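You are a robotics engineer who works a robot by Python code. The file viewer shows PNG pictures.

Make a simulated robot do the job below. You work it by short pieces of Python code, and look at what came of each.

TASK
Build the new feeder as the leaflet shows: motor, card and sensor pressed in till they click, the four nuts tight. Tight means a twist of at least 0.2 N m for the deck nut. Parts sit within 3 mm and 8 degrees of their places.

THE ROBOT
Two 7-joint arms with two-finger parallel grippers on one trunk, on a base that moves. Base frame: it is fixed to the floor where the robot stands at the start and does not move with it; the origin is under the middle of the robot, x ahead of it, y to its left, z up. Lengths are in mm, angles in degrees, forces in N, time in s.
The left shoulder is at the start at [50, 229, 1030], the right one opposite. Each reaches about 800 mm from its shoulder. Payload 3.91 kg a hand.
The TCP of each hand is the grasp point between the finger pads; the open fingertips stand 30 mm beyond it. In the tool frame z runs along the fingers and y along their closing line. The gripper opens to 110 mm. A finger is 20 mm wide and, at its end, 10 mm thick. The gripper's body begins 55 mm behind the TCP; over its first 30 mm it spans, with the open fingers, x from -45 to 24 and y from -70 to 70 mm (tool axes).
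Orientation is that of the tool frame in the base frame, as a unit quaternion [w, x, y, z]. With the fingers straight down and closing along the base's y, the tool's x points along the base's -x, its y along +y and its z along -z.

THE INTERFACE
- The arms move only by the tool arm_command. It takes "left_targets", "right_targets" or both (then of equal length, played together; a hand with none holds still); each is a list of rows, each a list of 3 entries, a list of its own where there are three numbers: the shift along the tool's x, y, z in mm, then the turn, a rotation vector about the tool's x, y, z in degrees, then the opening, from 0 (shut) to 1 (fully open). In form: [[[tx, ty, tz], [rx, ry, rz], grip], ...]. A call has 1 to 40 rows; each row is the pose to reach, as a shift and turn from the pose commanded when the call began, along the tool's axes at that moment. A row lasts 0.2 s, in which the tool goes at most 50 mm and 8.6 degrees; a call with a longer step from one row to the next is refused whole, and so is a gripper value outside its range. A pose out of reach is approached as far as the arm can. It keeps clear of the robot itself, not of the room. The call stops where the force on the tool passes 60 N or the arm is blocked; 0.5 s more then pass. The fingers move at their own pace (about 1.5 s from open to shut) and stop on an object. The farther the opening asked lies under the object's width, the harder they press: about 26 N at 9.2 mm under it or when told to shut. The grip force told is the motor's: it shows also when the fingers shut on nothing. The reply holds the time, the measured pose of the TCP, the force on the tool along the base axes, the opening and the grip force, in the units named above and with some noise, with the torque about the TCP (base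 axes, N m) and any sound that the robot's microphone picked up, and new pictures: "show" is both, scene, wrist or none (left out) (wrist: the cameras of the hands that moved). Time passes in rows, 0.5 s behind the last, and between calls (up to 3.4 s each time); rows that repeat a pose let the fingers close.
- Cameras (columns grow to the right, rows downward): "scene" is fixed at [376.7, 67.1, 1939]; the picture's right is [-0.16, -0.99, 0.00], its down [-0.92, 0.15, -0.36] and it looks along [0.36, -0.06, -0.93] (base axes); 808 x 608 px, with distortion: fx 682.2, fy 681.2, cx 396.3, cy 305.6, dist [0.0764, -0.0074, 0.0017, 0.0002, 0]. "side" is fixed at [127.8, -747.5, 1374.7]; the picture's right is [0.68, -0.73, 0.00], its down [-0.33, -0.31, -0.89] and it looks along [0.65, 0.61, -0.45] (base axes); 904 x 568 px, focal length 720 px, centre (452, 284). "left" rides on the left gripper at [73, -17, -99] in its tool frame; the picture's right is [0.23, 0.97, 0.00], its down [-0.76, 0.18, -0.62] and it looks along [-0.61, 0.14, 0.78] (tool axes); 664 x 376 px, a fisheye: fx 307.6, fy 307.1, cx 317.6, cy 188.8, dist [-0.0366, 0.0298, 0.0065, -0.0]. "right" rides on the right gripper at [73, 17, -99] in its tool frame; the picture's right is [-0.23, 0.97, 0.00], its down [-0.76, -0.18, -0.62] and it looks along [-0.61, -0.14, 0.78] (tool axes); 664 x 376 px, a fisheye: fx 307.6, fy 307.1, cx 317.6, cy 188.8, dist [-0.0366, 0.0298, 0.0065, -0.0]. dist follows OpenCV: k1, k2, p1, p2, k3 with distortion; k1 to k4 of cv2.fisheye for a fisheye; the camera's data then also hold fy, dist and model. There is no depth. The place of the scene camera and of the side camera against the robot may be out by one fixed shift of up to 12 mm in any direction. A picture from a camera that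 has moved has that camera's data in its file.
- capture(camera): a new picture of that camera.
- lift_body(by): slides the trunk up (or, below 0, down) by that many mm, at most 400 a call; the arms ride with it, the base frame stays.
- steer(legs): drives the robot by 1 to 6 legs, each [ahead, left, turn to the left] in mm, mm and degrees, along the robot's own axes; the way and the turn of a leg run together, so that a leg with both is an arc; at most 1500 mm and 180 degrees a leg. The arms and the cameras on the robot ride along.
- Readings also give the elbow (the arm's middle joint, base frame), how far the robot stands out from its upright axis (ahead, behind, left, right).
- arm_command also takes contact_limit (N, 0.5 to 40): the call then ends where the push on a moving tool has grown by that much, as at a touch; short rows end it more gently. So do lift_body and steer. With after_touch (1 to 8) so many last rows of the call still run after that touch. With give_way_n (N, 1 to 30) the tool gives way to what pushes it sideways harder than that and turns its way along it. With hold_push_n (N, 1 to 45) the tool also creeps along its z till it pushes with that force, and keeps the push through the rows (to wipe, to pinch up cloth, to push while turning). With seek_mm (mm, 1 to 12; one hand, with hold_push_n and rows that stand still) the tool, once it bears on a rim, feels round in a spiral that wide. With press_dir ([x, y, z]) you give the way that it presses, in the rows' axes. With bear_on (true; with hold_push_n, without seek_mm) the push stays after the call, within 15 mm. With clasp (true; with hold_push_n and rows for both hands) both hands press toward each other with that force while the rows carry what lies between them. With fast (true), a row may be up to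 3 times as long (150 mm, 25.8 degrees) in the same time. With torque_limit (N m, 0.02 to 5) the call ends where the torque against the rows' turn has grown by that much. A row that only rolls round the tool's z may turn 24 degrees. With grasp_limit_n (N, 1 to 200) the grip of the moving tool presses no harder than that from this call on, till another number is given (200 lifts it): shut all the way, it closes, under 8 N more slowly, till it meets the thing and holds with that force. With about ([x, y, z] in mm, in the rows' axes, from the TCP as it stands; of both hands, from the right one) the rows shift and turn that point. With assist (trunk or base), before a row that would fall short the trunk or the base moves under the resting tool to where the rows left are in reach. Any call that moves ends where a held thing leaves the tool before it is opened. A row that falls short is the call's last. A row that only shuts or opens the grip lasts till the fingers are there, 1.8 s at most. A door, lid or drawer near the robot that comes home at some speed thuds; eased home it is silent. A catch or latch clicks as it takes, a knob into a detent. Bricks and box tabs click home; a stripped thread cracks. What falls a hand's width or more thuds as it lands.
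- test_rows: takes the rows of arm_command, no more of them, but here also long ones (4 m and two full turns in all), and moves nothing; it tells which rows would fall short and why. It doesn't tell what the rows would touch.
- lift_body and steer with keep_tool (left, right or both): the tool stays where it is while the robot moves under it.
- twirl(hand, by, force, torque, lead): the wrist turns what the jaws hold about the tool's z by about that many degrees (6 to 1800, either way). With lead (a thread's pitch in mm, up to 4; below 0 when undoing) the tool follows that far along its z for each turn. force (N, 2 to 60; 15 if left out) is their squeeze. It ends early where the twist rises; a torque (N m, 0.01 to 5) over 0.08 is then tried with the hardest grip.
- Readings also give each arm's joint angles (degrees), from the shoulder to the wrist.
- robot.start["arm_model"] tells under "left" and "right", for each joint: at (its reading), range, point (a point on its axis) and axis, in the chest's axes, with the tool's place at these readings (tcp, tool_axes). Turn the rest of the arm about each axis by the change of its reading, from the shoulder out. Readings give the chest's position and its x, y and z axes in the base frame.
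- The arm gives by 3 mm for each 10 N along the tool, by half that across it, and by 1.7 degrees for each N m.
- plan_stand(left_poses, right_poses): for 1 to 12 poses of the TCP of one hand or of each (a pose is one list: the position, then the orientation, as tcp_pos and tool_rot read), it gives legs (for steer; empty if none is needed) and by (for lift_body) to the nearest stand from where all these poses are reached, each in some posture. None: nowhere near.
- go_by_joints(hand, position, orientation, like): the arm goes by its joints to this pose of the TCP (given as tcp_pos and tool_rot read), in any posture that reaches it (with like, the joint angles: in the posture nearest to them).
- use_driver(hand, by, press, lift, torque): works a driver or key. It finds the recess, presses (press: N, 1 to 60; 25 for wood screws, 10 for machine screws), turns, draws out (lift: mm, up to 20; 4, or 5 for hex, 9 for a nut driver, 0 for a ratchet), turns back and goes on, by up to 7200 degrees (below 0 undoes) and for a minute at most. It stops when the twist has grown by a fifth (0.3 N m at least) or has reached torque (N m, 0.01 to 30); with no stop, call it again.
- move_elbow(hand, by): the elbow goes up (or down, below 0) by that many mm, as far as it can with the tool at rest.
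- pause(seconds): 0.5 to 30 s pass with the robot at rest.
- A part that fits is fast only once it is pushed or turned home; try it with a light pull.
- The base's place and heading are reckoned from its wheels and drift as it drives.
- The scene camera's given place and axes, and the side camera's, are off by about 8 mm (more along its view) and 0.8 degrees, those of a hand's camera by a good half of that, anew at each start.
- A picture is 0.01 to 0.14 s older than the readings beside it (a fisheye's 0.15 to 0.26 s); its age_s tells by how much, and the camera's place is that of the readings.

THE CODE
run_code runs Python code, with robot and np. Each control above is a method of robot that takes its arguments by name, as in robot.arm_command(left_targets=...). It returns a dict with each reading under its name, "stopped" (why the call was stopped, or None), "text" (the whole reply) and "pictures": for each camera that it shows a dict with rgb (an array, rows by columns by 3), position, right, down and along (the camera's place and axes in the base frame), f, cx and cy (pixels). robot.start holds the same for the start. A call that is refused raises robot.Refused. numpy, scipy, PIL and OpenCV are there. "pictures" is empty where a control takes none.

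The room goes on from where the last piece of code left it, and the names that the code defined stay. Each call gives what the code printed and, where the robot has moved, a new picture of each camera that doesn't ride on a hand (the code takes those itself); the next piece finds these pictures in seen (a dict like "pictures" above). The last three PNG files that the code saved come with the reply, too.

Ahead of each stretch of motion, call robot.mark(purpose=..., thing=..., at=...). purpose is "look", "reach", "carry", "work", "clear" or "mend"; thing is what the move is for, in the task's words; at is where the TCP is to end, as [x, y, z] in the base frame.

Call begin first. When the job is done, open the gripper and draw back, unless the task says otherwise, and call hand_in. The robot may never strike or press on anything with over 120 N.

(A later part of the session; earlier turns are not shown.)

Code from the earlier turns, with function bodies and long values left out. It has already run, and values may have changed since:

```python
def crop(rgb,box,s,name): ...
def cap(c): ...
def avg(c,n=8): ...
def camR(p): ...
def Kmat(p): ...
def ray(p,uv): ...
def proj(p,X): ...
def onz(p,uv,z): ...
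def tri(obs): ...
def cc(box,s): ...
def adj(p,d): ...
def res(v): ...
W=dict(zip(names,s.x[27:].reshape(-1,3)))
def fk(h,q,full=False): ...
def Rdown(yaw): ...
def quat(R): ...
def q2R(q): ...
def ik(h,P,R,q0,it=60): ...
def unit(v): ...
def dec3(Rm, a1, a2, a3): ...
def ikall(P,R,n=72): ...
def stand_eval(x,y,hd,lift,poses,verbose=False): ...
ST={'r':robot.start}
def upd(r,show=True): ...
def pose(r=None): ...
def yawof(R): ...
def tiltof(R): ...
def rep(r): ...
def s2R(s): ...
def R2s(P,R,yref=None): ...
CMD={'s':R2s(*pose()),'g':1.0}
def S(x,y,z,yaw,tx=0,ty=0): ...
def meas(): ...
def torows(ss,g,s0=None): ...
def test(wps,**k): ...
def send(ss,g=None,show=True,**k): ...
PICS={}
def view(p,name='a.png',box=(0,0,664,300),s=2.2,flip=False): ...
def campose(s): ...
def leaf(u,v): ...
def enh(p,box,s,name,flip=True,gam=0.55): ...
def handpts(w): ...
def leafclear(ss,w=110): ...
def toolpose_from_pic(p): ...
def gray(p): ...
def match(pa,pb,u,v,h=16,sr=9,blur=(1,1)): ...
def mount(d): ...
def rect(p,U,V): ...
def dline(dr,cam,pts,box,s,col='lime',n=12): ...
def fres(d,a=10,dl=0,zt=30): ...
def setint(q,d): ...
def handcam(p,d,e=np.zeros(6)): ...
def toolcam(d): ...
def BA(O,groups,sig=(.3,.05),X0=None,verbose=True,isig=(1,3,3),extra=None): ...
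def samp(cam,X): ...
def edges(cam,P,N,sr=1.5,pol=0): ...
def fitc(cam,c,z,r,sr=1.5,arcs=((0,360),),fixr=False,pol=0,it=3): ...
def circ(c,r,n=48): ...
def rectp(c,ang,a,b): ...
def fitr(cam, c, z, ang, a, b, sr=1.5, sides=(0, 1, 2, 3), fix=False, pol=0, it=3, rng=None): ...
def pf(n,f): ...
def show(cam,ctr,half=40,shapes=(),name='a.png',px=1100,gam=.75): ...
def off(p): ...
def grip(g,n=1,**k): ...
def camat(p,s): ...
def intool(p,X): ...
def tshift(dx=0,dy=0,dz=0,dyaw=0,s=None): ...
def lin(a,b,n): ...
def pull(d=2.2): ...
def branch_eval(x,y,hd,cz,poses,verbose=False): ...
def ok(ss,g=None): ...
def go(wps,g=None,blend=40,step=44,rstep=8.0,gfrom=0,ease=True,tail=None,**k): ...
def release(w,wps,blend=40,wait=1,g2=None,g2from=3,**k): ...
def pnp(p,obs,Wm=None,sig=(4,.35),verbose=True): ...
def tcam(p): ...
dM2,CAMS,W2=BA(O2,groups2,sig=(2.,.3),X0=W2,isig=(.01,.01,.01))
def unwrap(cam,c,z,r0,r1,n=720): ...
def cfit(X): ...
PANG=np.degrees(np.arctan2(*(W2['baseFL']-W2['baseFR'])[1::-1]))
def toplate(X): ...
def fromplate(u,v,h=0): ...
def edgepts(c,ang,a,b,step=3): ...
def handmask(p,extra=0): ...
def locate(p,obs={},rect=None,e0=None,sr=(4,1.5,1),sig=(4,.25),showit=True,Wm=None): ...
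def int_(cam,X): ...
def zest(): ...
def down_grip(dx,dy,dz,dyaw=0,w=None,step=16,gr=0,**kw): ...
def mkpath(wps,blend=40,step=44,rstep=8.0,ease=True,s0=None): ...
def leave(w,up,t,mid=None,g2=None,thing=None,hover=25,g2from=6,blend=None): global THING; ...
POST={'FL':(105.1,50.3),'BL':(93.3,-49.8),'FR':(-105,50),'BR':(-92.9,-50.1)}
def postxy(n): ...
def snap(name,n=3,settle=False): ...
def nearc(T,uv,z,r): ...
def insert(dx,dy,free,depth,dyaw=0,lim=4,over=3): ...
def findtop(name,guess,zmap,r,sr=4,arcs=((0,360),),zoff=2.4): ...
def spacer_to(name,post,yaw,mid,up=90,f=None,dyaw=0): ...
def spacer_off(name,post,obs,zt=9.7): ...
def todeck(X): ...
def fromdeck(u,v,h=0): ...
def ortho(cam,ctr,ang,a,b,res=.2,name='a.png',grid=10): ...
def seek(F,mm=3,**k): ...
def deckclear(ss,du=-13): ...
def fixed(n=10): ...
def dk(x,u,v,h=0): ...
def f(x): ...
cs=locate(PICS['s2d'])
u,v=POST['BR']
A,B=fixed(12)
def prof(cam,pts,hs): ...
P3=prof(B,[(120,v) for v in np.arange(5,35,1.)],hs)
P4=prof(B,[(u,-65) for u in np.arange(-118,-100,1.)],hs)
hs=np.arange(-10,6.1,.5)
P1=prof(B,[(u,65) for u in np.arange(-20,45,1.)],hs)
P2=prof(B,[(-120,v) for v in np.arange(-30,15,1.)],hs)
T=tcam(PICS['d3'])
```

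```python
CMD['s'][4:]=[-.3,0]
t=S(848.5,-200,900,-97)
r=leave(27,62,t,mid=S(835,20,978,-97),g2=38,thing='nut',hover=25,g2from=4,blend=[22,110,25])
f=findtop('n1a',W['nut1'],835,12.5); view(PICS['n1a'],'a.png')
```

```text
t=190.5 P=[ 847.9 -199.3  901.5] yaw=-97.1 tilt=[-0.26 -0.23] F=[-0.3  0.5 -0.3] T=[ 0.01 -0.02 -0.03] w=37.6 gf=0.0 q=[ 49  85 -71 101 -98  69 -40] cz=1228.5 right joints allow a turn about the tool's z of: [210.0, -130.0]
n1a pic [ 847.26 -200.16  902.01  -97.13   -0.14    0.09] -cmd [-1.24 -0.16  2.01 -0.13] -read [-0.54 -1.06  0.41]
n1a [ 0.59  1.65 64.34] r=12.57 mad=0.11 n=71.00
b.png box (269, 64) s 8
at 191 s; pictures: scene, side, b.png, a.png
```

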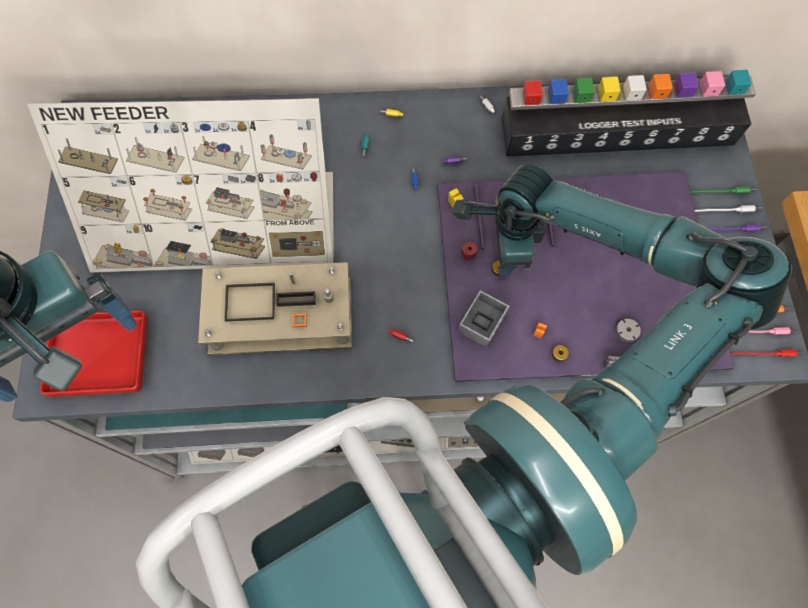

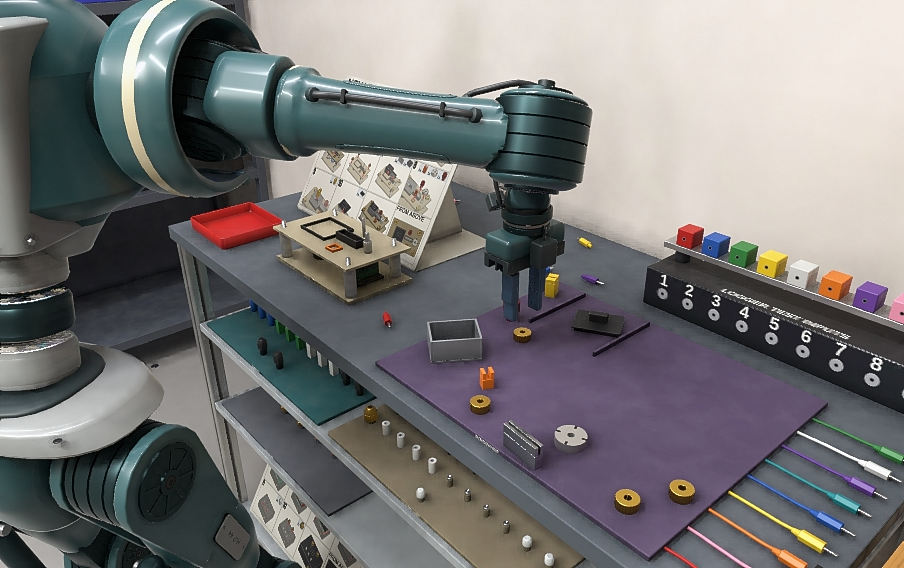

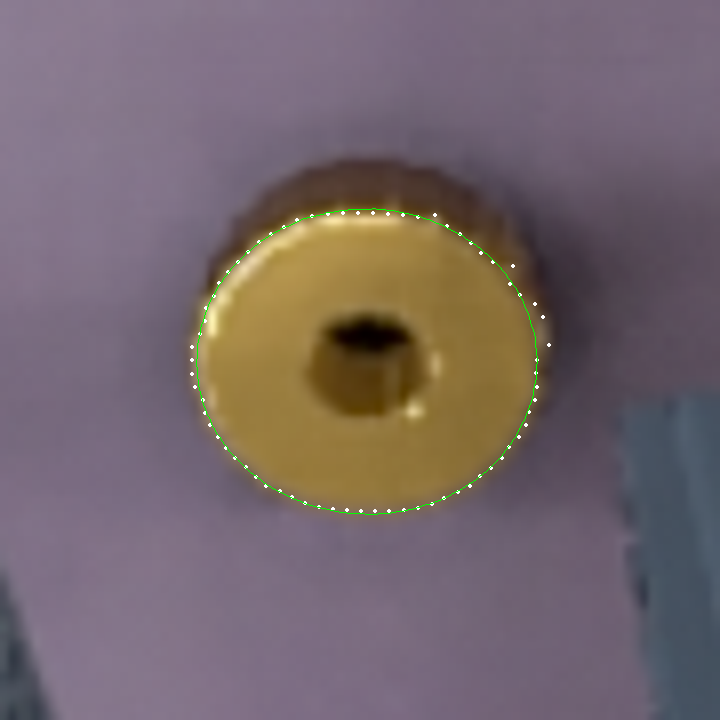

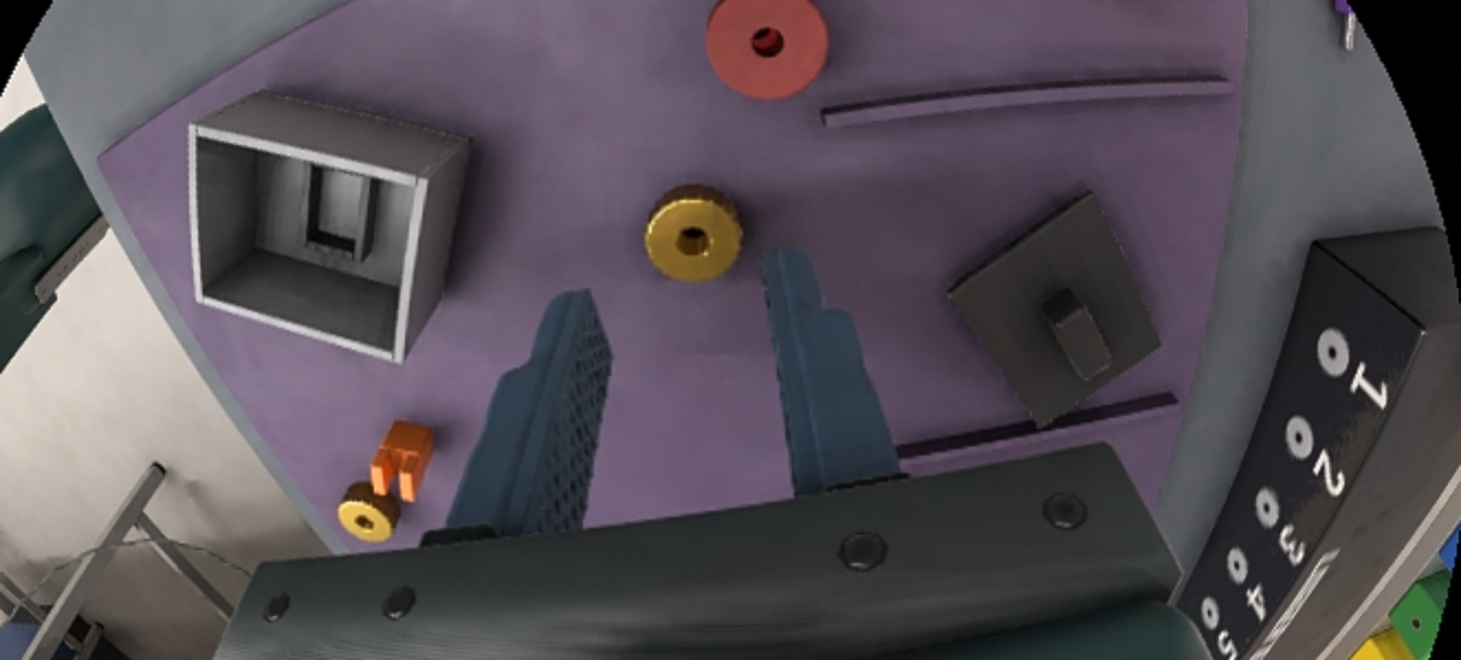

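```python
r=down_grip(.6,2.2,39,w=33)
p=snap('n1b'); T=tcam(PICS['n1b'])
f=fitc(T,(0,-.5),24,12.5,sr=2,arcs=((-40,30),(150,230))); pf('nut',f); show(T,f['c'],(55,50),[f,circ(f['c'],4.5)],'a.png',px=900)
A,B=fixed(8); show(B,fromplate(0,0,60),(80,60),[rectp(fromplate(0,0,58.5),PANG,240,130)],'b.png',px=1300)
hs=np.arange(50,63.1,.5)
P1=prof(B,[(u,65) for u in np.arange(-20,15,1.)],hs); P2=prof(B,[(-120,v) for v in np.arange(-10,35,1.)],hs); P3=prof(B,[(120,v) for v in np.arange(5,35,1.)],hs)
print(np.c_[hs,P1[:,0],P2[:,0],P3[:,0]].round(1).T)
```

```text
t=192.9 P=[ 848.2 -198.7  863.8] yaw=-97.1 tilt=[-0.26 -0.23] F=[0.1 0.1 0.5] T=[-0.01  0.02  0.02] w=24.2 gf=26.6 q=[  46   81  -73   96 -100   64  -41] cz=1228.5 right joints allow a turn about the tool's z of: [210.0, -130.0]
n1b pic [ 850.26 -200.35  863.35  -97.12   -0.25    0.1 ] -cmd [-0.5  -0.68  2.35 -0.12] -read [ 2.06 -1.65 -0.45]
nut [ 0.65 -0.06 24.  ] r=12.39 mad=0.05 n=27.00
a.png box (255, 94) s 8
b.png box (259, 176) s 8
[[ 50.   50.5  51.   51.5  52.   52.5  53.   53.5  54.   54.5  55.   55.5  56.   56.5  57.   57.5  58.   58.5  59.   59.5  60.   60.5  61.   61.5  62.   62.5
   63. ]
 [150.5 150.5 151.1 152.3 154.1 156.6 159.6 162.7 165.5 167.8 169.7 171.3 173.4 176.7 181.4 187.8 195.1 202.6 209.3 214.6 218.1 220.  220.6 220.5 220.  219.6
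  219.2]
 [ 84.5  83.5  83.   83.9  87.4  94.  103.7 115.2 126.8 136.5 143.  146.5 148.1 149.9 154.1 161.6 172.5 185.1 197.1 206.4 212.2 214.8 215.2 214.4 213.4 212.5
  211.8]
 [227.1 227.  226.8 226.8 226.8 226.8 226.8 226.8 226.9 227.  227.4 227.8 228.3 228.3 227.  223.6 217.3 208.  196.5 184.4 173.5 165.4 160.4 158.1 157.5 157.8
  158.3]]
at 193 s; pictures: scene, side, a.png, b.png
```

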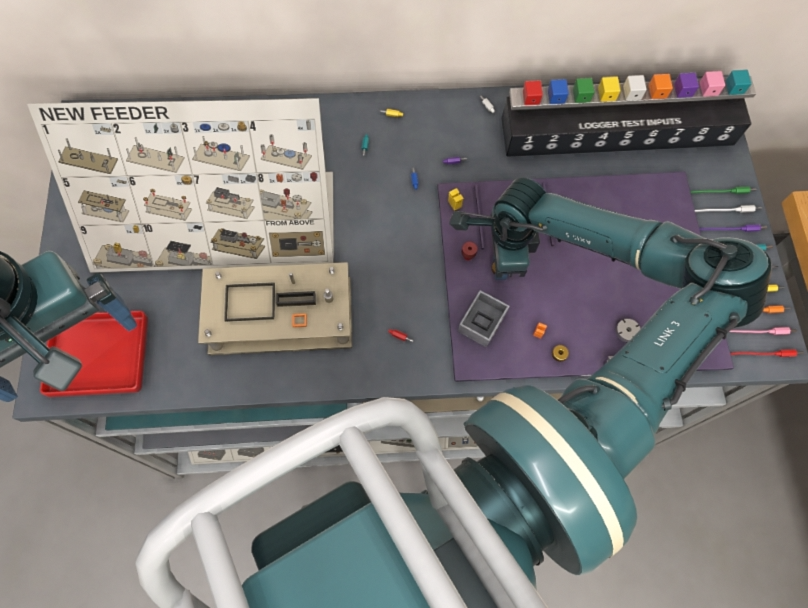

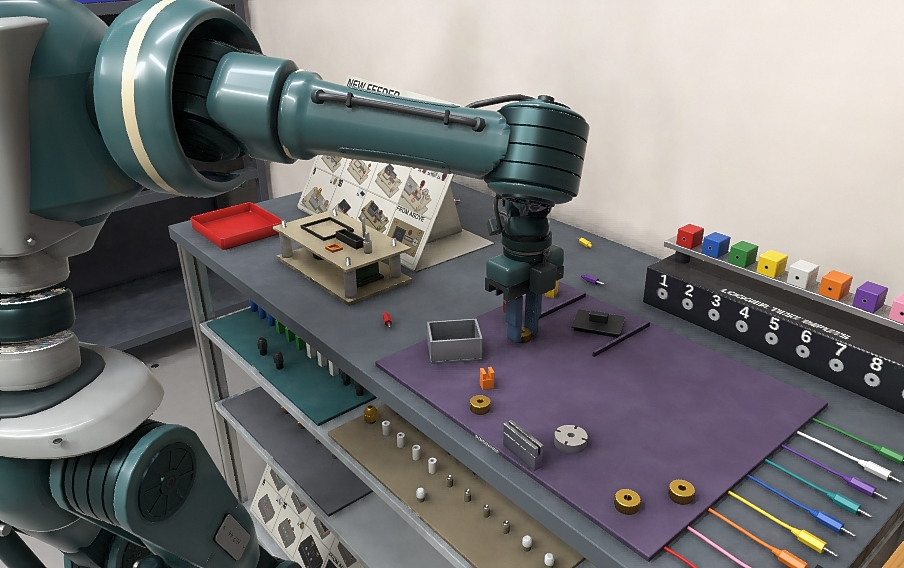

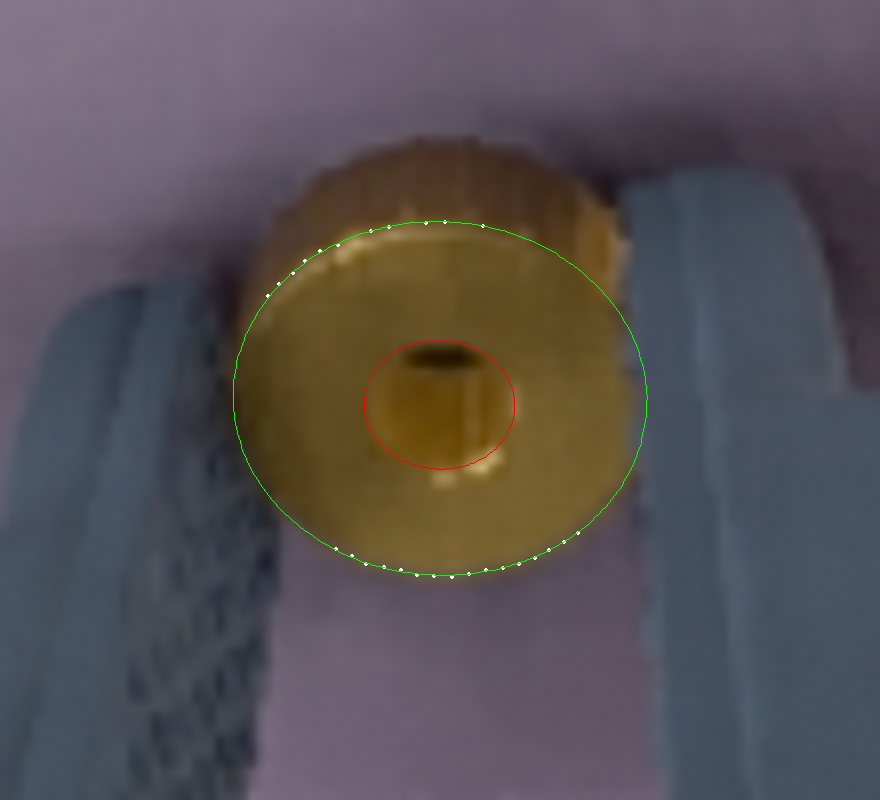

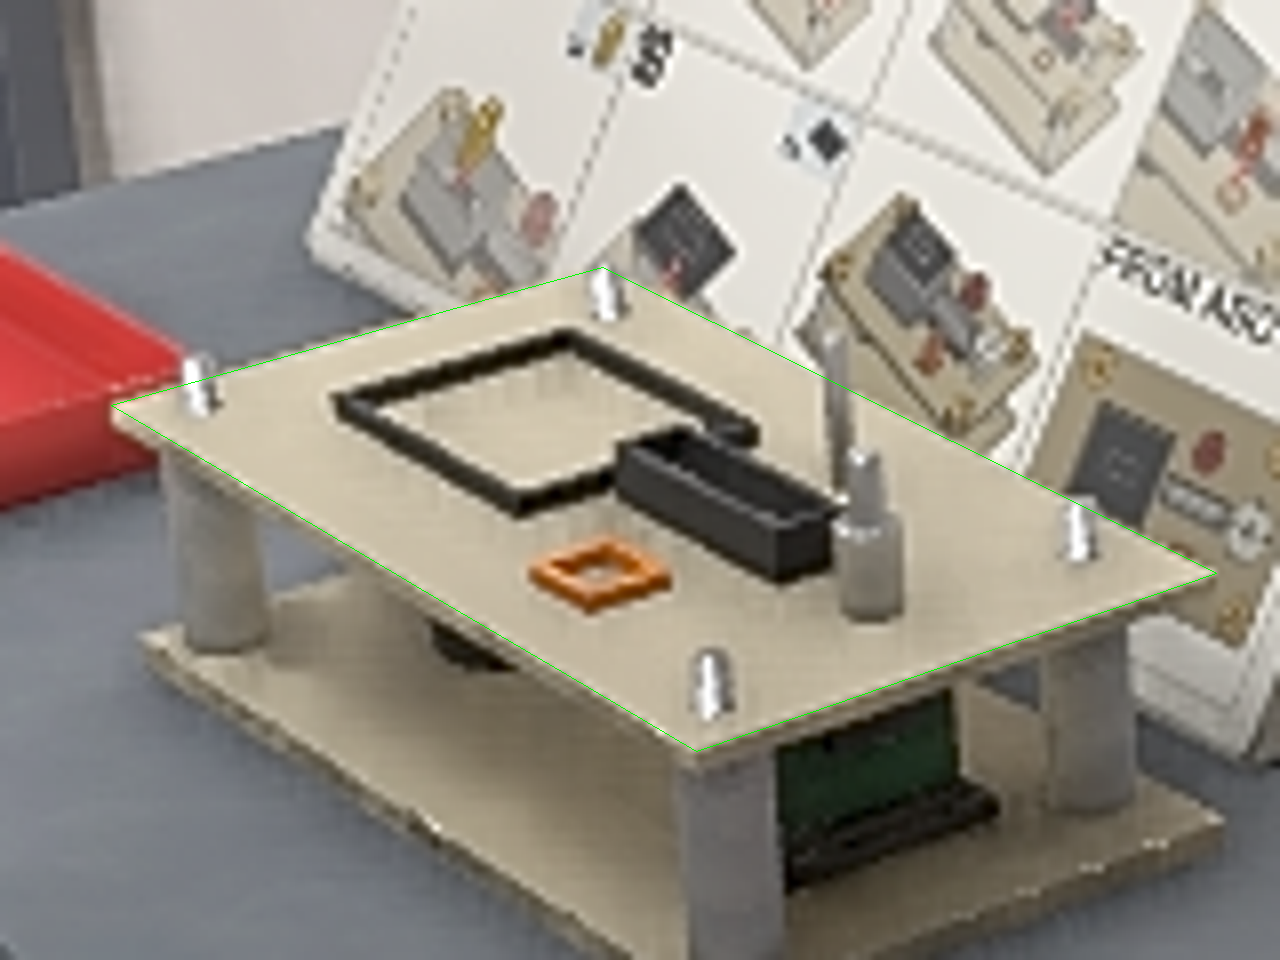

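```python
x,y=postxy('FR'); t=S(x,y+1,955,-20); c=CMD['s']
robot.mark(purpose='carry',thing='nut',at=t[:3].tolist())
r=go([c+[0,0,55,0,0,0],S(800,-70,968,-58),t+[0,-4,12,0,0,0],t],blend=[30,120,12])
p=snap('n1c',settle=True); view(p,'a.png')
DR=(fromplate(0,0,58.3),PANG,240,130)
cm=locate(PICS['n1c'],rect=DR)
print('post in tool',int_(cm,fromplate(*POST['FR'],69.6)))
show(cm,fromplate(*POST['FR'],62),(90,70),[rectp(*DR),circ(fromplate(*POST['FR'],58.3),4.5),circ(fromplate(*POST['FR'],69.6),3)],'b.png',px=1300)
```

```text
t=196.2 P=[765.2  89.2 955.2] yaw=-20.3 tilt=[-0.15 -0.21] F=[-0.4  0.4 -0.7] T=[0.04 0.01 0.03] w=24.1 gf=26.4 q=[  65   46  -75  112 -107   94  -70] cz=1226.8 right joints allow a turn about the tool's z of: [250.0, -100.0]
n1c pic [763.58  88.86 955.62 -20.35  -0.14   0.07] -cmd [-1.98 -0.41  0.62 -0.35] -read [-1.52 -0.14  0.32]
e [-0.44 -1.67 -2.41 -0.11 -0.11 -0.09] +- [0.09 0.24 0.31 0.08 0.07 0.05] edges 134 mad 0.1 pts []
tool in map [763.14  87.19 953.21 -20.44  -0.25  -0.04]
post in tool [-1.92  1.07 59.05]
b.png box (225, 42) s 7
at 197 s; pictures: scene, side, a.png, b.png
```

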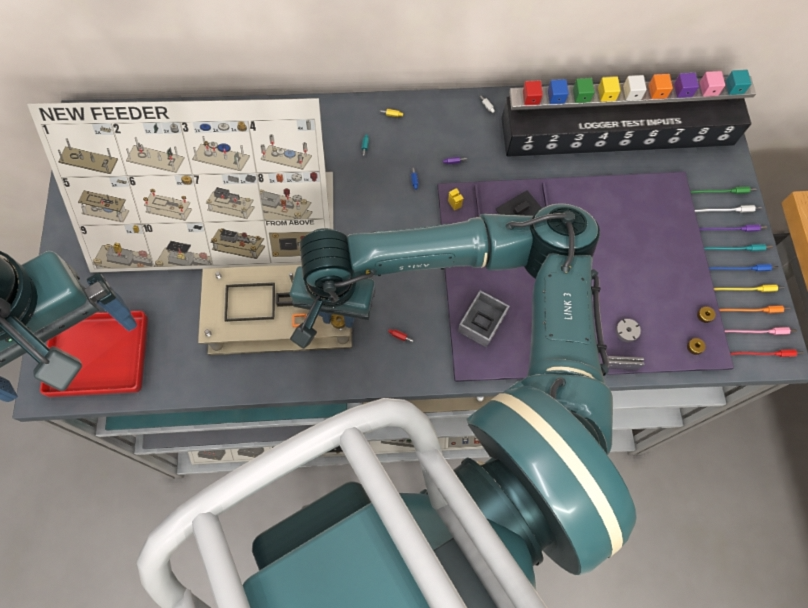

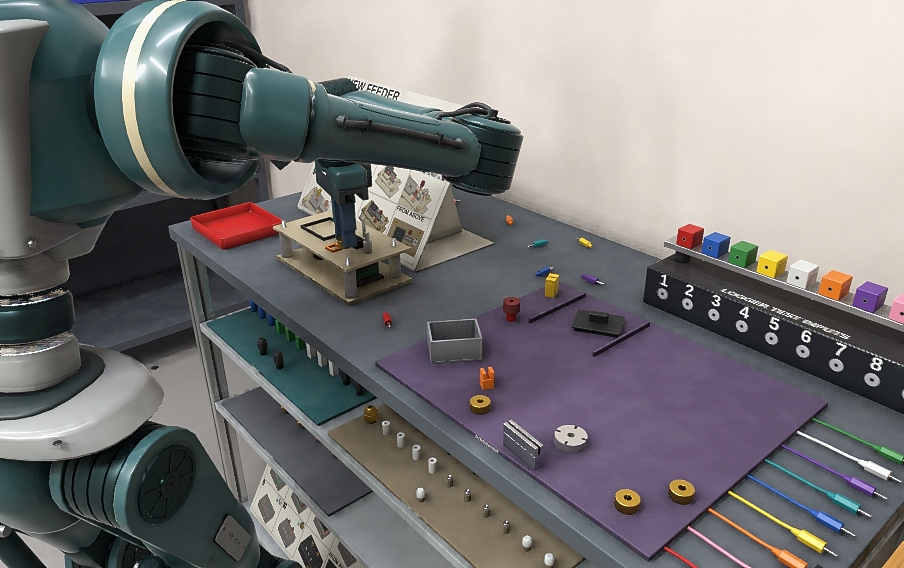

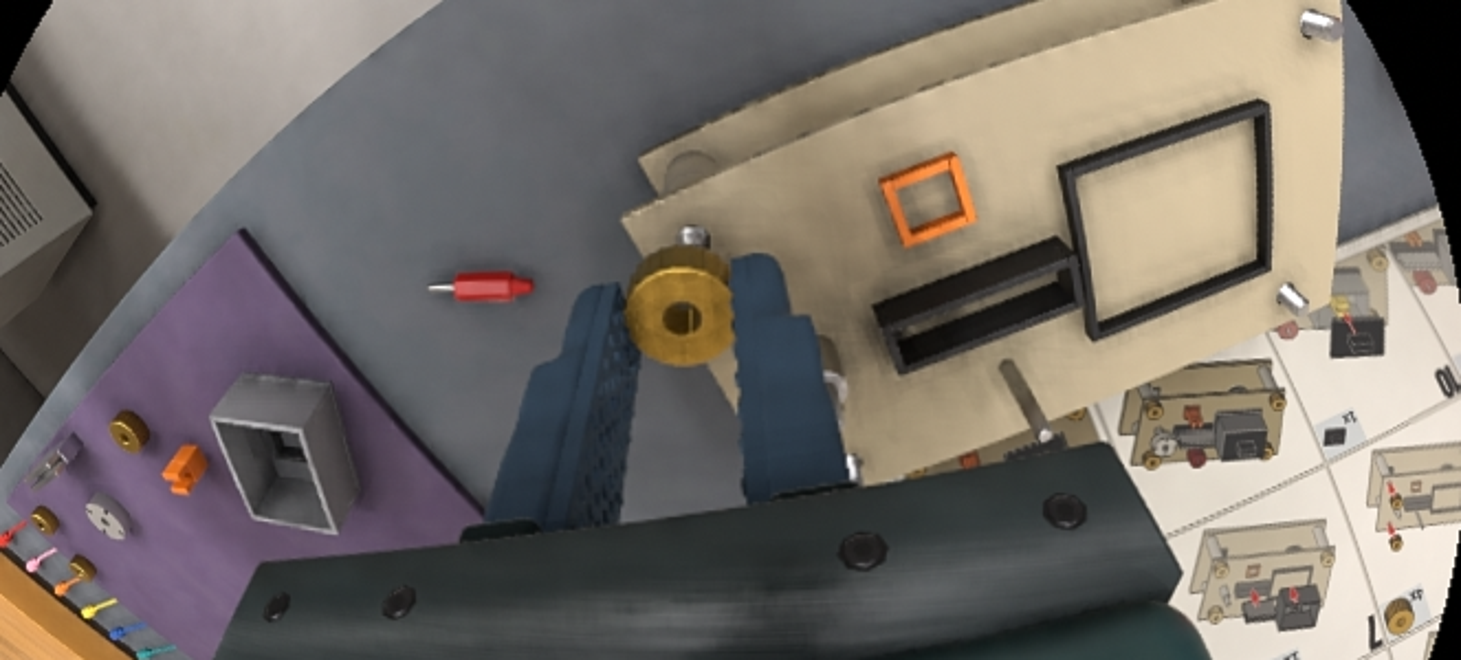

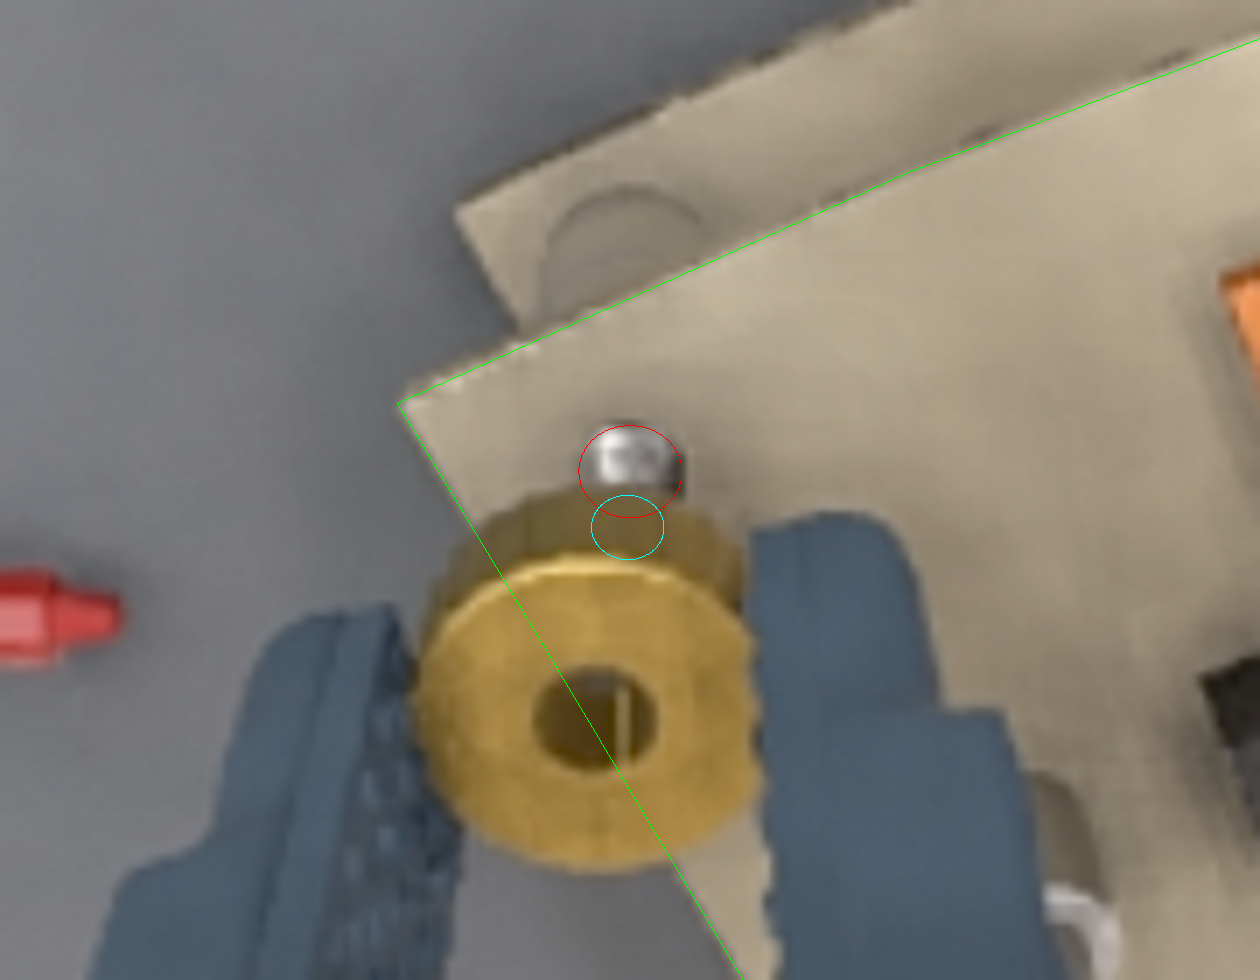

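```python
T=tcam(PICS['n1c']); fn=fitc(T,(-.5,-.4),26,12.57,sr=1.5,arcs=((-60,50),(130,280))); pf('nut',fn); fh=fitc(T,fn['c'],26,4.4,sr=1); pf('hole',fh)
X=int_(cm,fromplate(*POST['FR'],69.6+20.7))+[.15,.3,0]; d=X-fh['c']; print(d)
robot.mark(purpose='carry',thing='nut',at=tshift(d[0],d[1],-23)[:3].tolist())
insert(d[0],d[1],20.7,32,lim=3,over=1)
A,B=fixed(6); show(B,fromplate(*POST['FR'],70),(30,25),[circ(fromplate(*POST['FR'],58.3),12.5)],'b.png',px=900)
```

```text
nut [-0.53 -0.36 26.  ] r=12.70 mad=0.10 n=51.00
hole [-0.51 -0.37 26.  ] r=4.23 mad=0.08 n=71.00
[-1.31  1.66 12.35]
t=198.8 P=[767.7  91.6 933.5] yaw=-20.3 tilt=[-0.15 -0.21] F=[-0.1  0.  -0.2] T=[0.   0.02 0.  ] w=24.1 gf=26.6 q=[  63   45  -76  110 -109   91  -72] cz=1226.8 right joints allow a turn about the tool's z of: [250.0, -100.0] stopped in row 8 (right hand): the force on the tool changed by as much as was asked; the commanded pose now lies on the row's line, as far along as the tool got
STOPPED stopped in row 8 (right hand): the force on the tool changed by as much as was asked; the commanded pose now lies on the row's line, as far along as the tool got
sank 21.5 of 32
b.png box (318, 232) s 15
at 199 s; pictures: scene, side, b.png
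```

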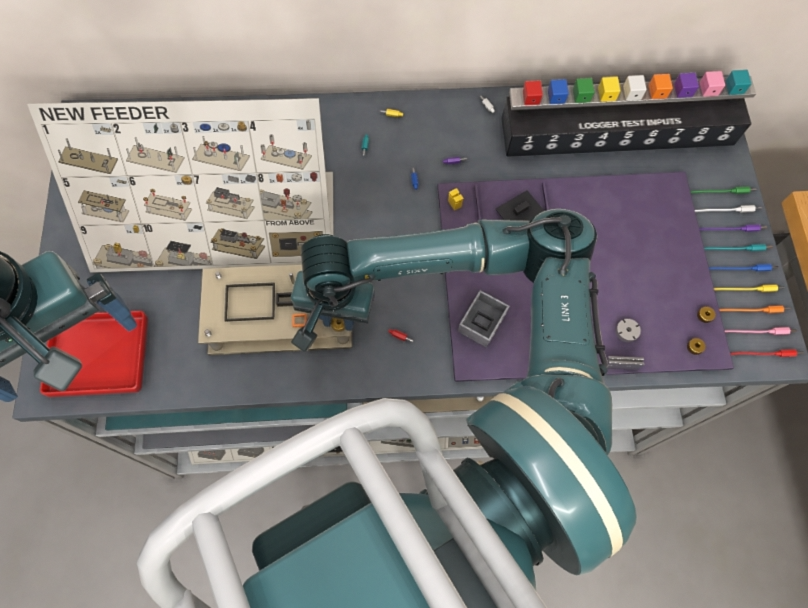

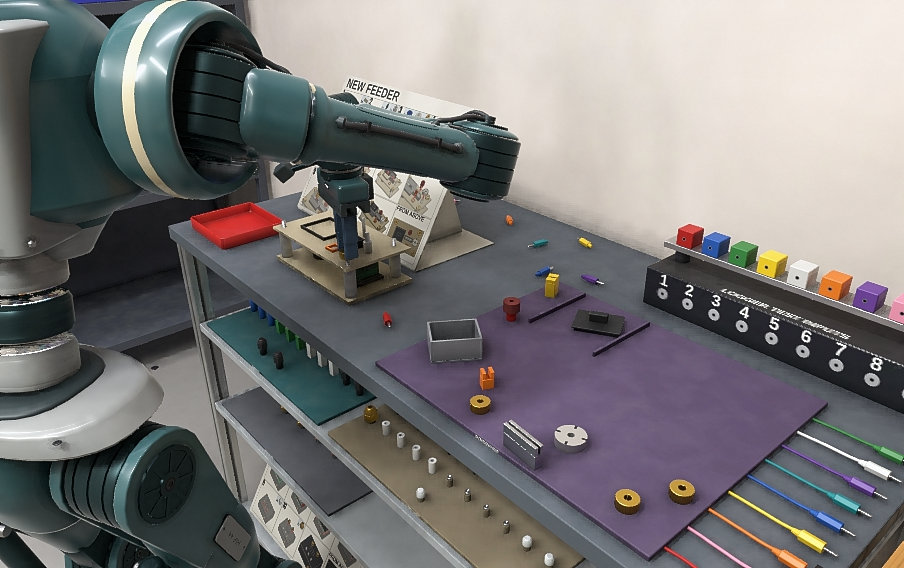

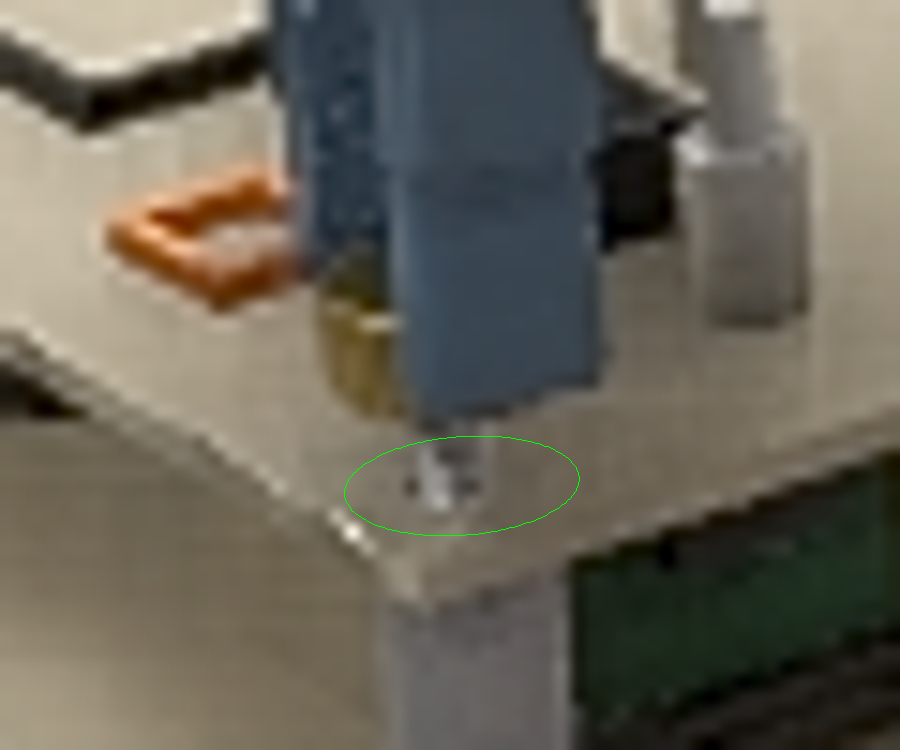

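```python
p=snap('n1d'); cm=locate(PICS['n1d'],rect=DR)
print('post in tool',int_(cm,fromplate(*POST['FR'],69.6)))
T=tcam(PICS['n1d']); fn=fitc(T,(-.5,-.4),26,12.57,sr=1.5,arcs=((-60,50),(130,280))); pf('nut',fn); fh=fitc(T,fn['c'],26,4.4,sr=1); pf('hole',fh)
show(cm,fromplate(*POST['FR'],72),(70,55),[rectp(*DR),circ(fromplate(*POST['FR'],69.6),3)],'b.png',px=1300)
print(CMD)
```

```text
n1d pic [765.84  89.36 933.38 -20.42  -0.15   0.12] -cmd [-1.86 -2.24 -0.12 -0.42] -read [-1.86 -2.24 -0.12]
e [-0.01 -1.19 -1.38 -0.13 -0.12 -0.04] +- [0.12 0.33 0.44 0.13 0.08 0.06] edges 114 mad 0.07 pts []
tool in map [765.83  88.17 931.99 -20.46  -0.29  -0.  ]
post in tool [ 0.2  -0.84 37.84]
nut [-0.61 -0.37 26.  ] r=12.75 mad=0.10 n=52.00
hole [-0.6  -0.38 26.  ] r=4.21 mad=0.07 n=71.00
b.png box (239, 79) s 9
{'s': array([767.7,  91.6, 933.5, -20. ,   0. ,   0. ]), 'g': 0.0}
at 199 s; pictures: b.png
```

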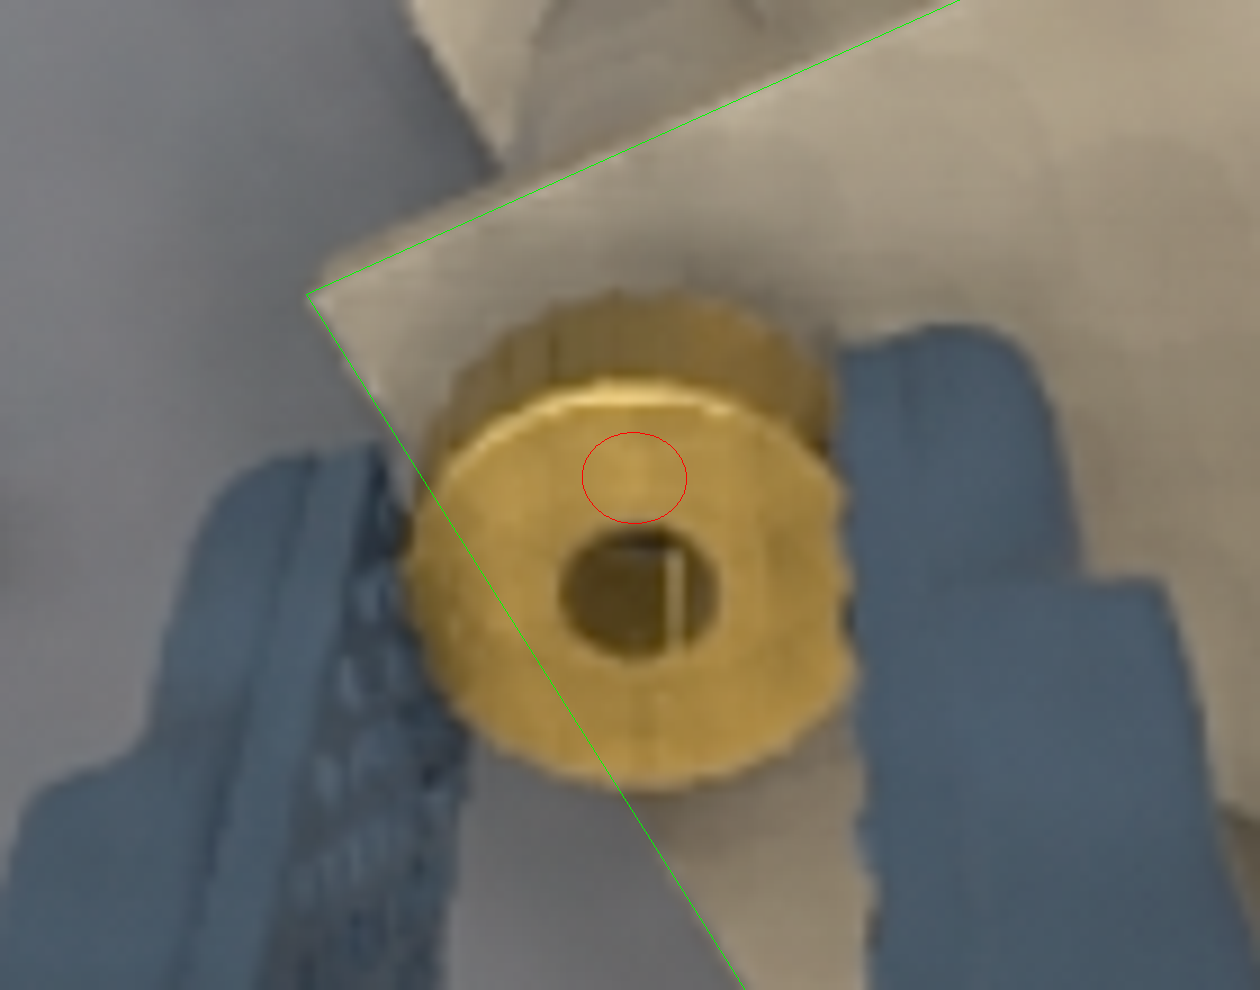

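```python
def roll(deg,dx=0,dy=0,dz=0,g=None,step=23,n0=1,n1=1,**k):
    n=int(np.ceil(abs(deg)/step)); g=CMD['g'] if g is None else g
    rows=[[[dx,dy,0],[0,0,0],g]]*n0+[[[dx,dy,dz*(i+1)/n],[0,0,deg*(i+1)/n],g] for i in range(n)]; rows+=[rows[-1]]*n1
    y0=CMD['s'][3]; r=upd(robot.arm_command(right_targets=rows,**k)); CMD['g']=g
    CMD['s']=R2s(*pose(),y0-deg*(.5 if r['stopped'] else 1)); 
    return r
robot.mark(purpose='work',thing='nut',at=(CMD['s'][:3]-[0,0,2]).tolist())
r=roll(230,.7,-.1,n0=3,hold_push_n=5,torque_limit=.2)
p=snap('n1e',settle=False); cm=locate(PICS['n1e'],rect=DR); view(p,'a.png')
print('post in tool',int_(cm,fromplate(*POST['FR'],69.6)))
T=tcam(PICS['n1e']); fh=fitc(T,fn['c'],26,4.4,sr=1.5); pf('hole',fh)
A,B=fixed(6); show(B,fromplate(*POST['FR'],70),(30,25),[circ(fromplate(*POST['FR'],58.3),12.5)],'b.png',px=900)
```

```text
t=202.1 P=[766.7  90.3 926.3] yaw=109.8 tilt=[-0.14 -0.6 ] F=[-1.7 -6.3  3.8] T=[-0.18  0.08  0.04] w=22.4 gf=25.9 q=[  41   36  -49  110 -125  108  150] cz=1226.6 right joints allow a turn about the tool's z of: [30.0, -330.0]
n1e pic [ 764.16   89.85  926.31 -250.39   -0.7     0.1 ] -cmd [-2.54 -0.45  0.01 -0.18] -read [-2.54 -0.45  0.01]
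e [ 1.19 -4.68 -1.07 -0.18  0.06  5.62] +- [0.32 0.25 0.31 0.22 0.22 0.12] edges 96 mad 0.09 pts []
tool in map [ 765.35   85.17  925.25 -244.76   -0.89    0.09]
post in tool [-2.31 -1.15 31.05]
hole [-2.24 -0.17 26.  ] r=4.24 mad=0.12 n=62.00
b.png box (318, 232) s 15
at 202 s; pictures: scene, side, a.png, b.png
```

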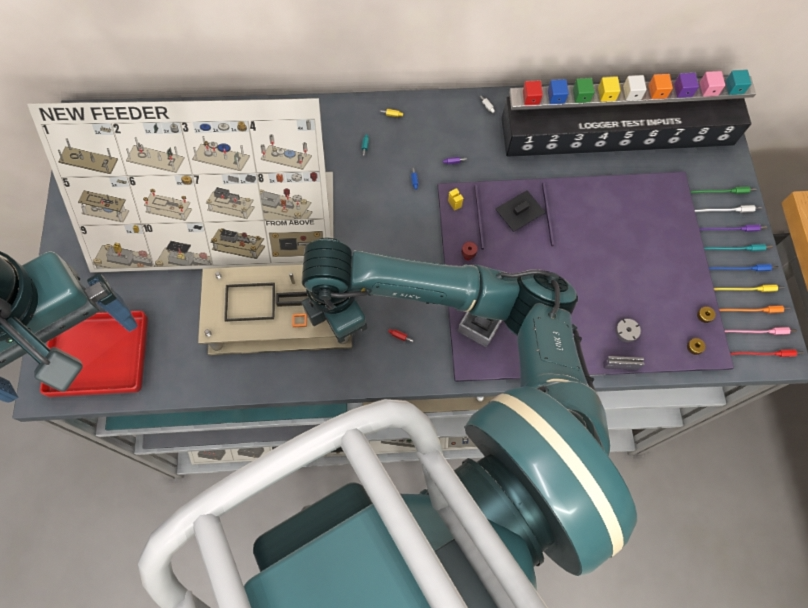

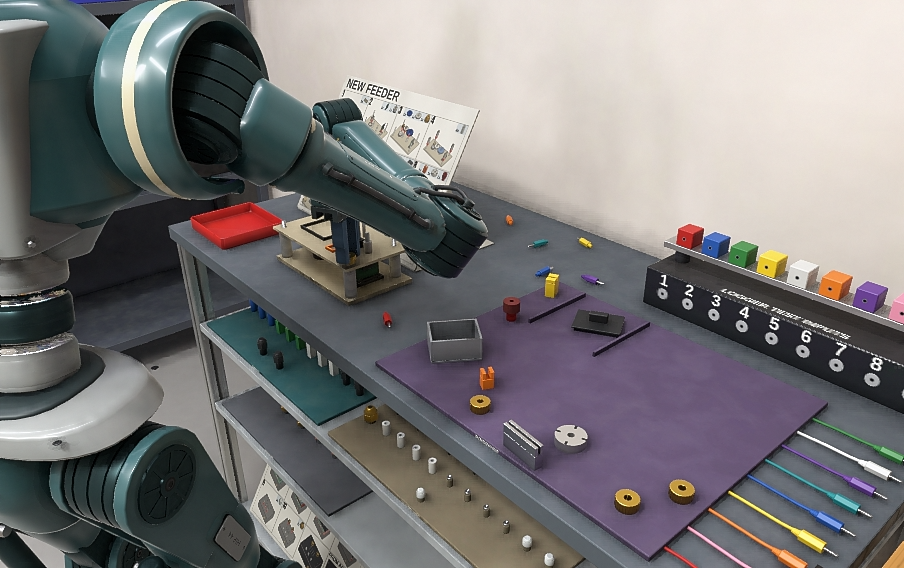

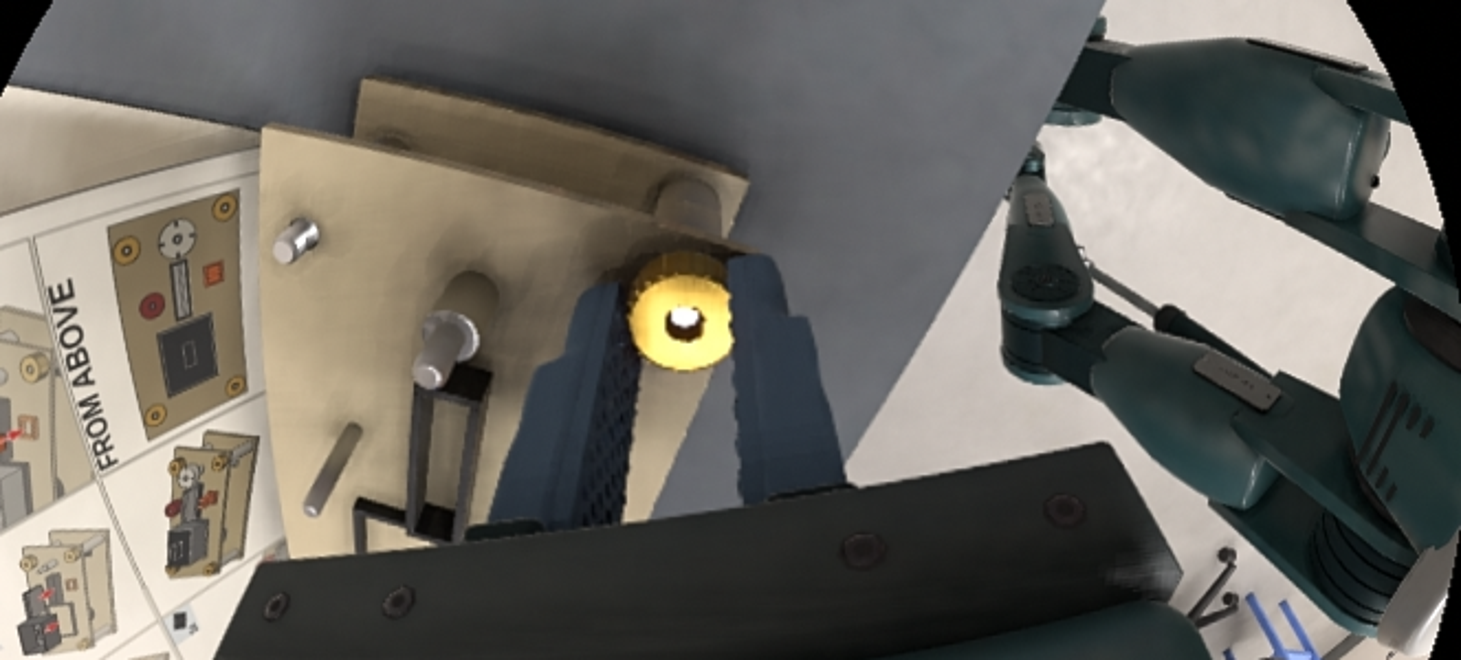

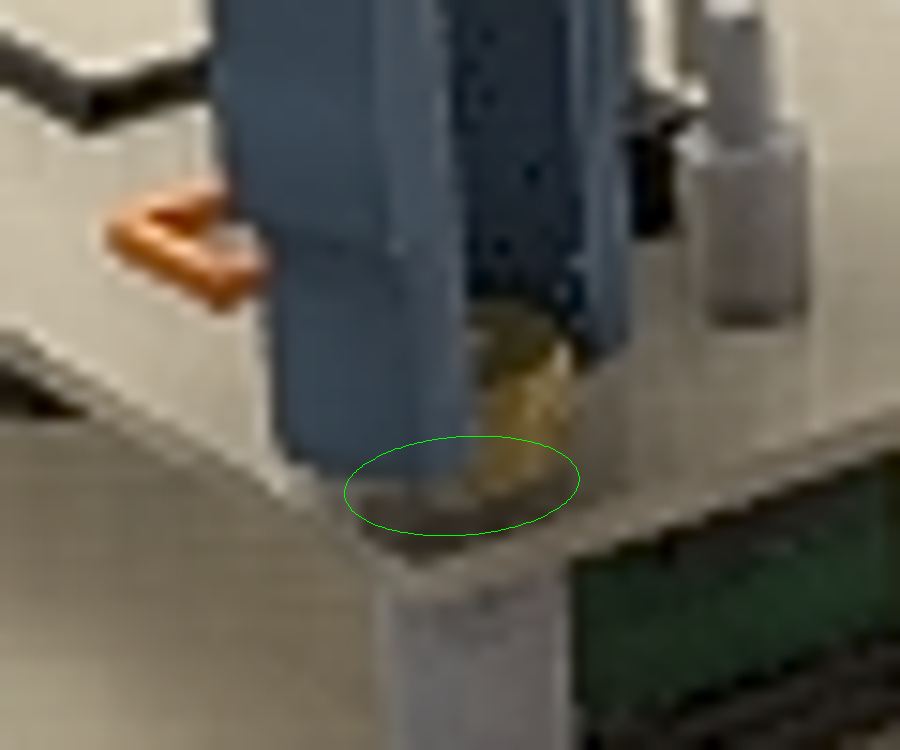

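```python
print(ST['r']['text'])
p=snap('n1f'); cm=locate(PICS['n1f'],rect=DR)
print('post in tool',int_(cm,fromplate(*POST['FR'],69.6)))
T=tcam(PICS['n1f']); fh=fitc(T,(-2,-.3),26,4.3,sr=1.5); pf('hole',fh); fn=fitc(T,fh['c'],26,12.6,sr=1.5,arcs=((-60,50),(130,280))); pf('nut',fn)
u,v=POST['FR']
show(cm,fromplate(u,v,70),(45,40),[circ(fromplate(u,v,69.6),3),circ(fromplate(u,v,74.6),12.6),circ(fromplate(u,v,62.3),12.6)],'a.png',px=1000,gam=1)
```

```text
time: 202.1
left_tcp_pos: [632.2, 340.7, 1314.7]
left_tool_rot: [0.0, -0.224, 0.975, -0.001]
left_contact_force: [-0.5, 0.8, -1.3]
left_wrist_torque: [-0.01, -0.05, 0.01]
left_grip_width: 110.0
left_grasp_force: 0.1
left_joint angles: [118.0, 26.6, -75.7, 88.1, -63.2, 115.8, -108.9]
left_elbow: [432.1, 515.7, 1364.2]
right_tcp_pos: [766.7, 90.3, 926.3]
right_tool_rot: [0.005, 0.818, -0.575, 0.002]
right_contact_force: [-1.7, -6.3, 3.8]
right_wrist_torque: [-0.18, 0.08, 0.04]
right_grip_width: 22.4
right_grasp_force: 25.9
right_joint angles: [40.8, 36.4, -48.6, 109.6, -124.6, 107.7, 149.5]
right_elbow: [698.2, -192.3, 1036.9]
right joints allow a turn about the tool's z of: [30.0, -330.0]
trunk travel left (down, up): [-446.0, 57.0]
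robot x, y, heading: [319.1, 71.5, 25.7]
stands out: [472.0, 295.0, 418.0, 473.0]
chest position: [315.4, 70.8, 1226.6]
chest axes: [[0.9003, 0.4352, 0.0007], [-0.4352, 0.9003, 0.0002], [-0.0005, -0.0004, 1.0]]
n1f pic [ 764.16   89.85  926.31 -250.39   -0.7     0.1 ] -cmd [-2.54 -0.45  0.01 -0.18] -read [-2.54 -0.45  0.01]
e [ 1.19 -4.7  -1.06 -0.18  0.06  5.63] +- [0.32 0.25 0.31 0.22 0.22 0.12] edges 97 mad 0.09 pts []
tool in map [ 765.35   85.15  925.25 -244.76   -0.89    0.09]
post in tool [-2.33 -1.16 31.05]
hole [-2.25 -0.17 26.  ] r=4.24 mad=0.13 n=63.00
nut [-2.15 -0.14 26.  ] r=12.24 mad=0.11 n=51.00
a.png box (264, 103) s 11
at 202 s; pictures: a.png
```

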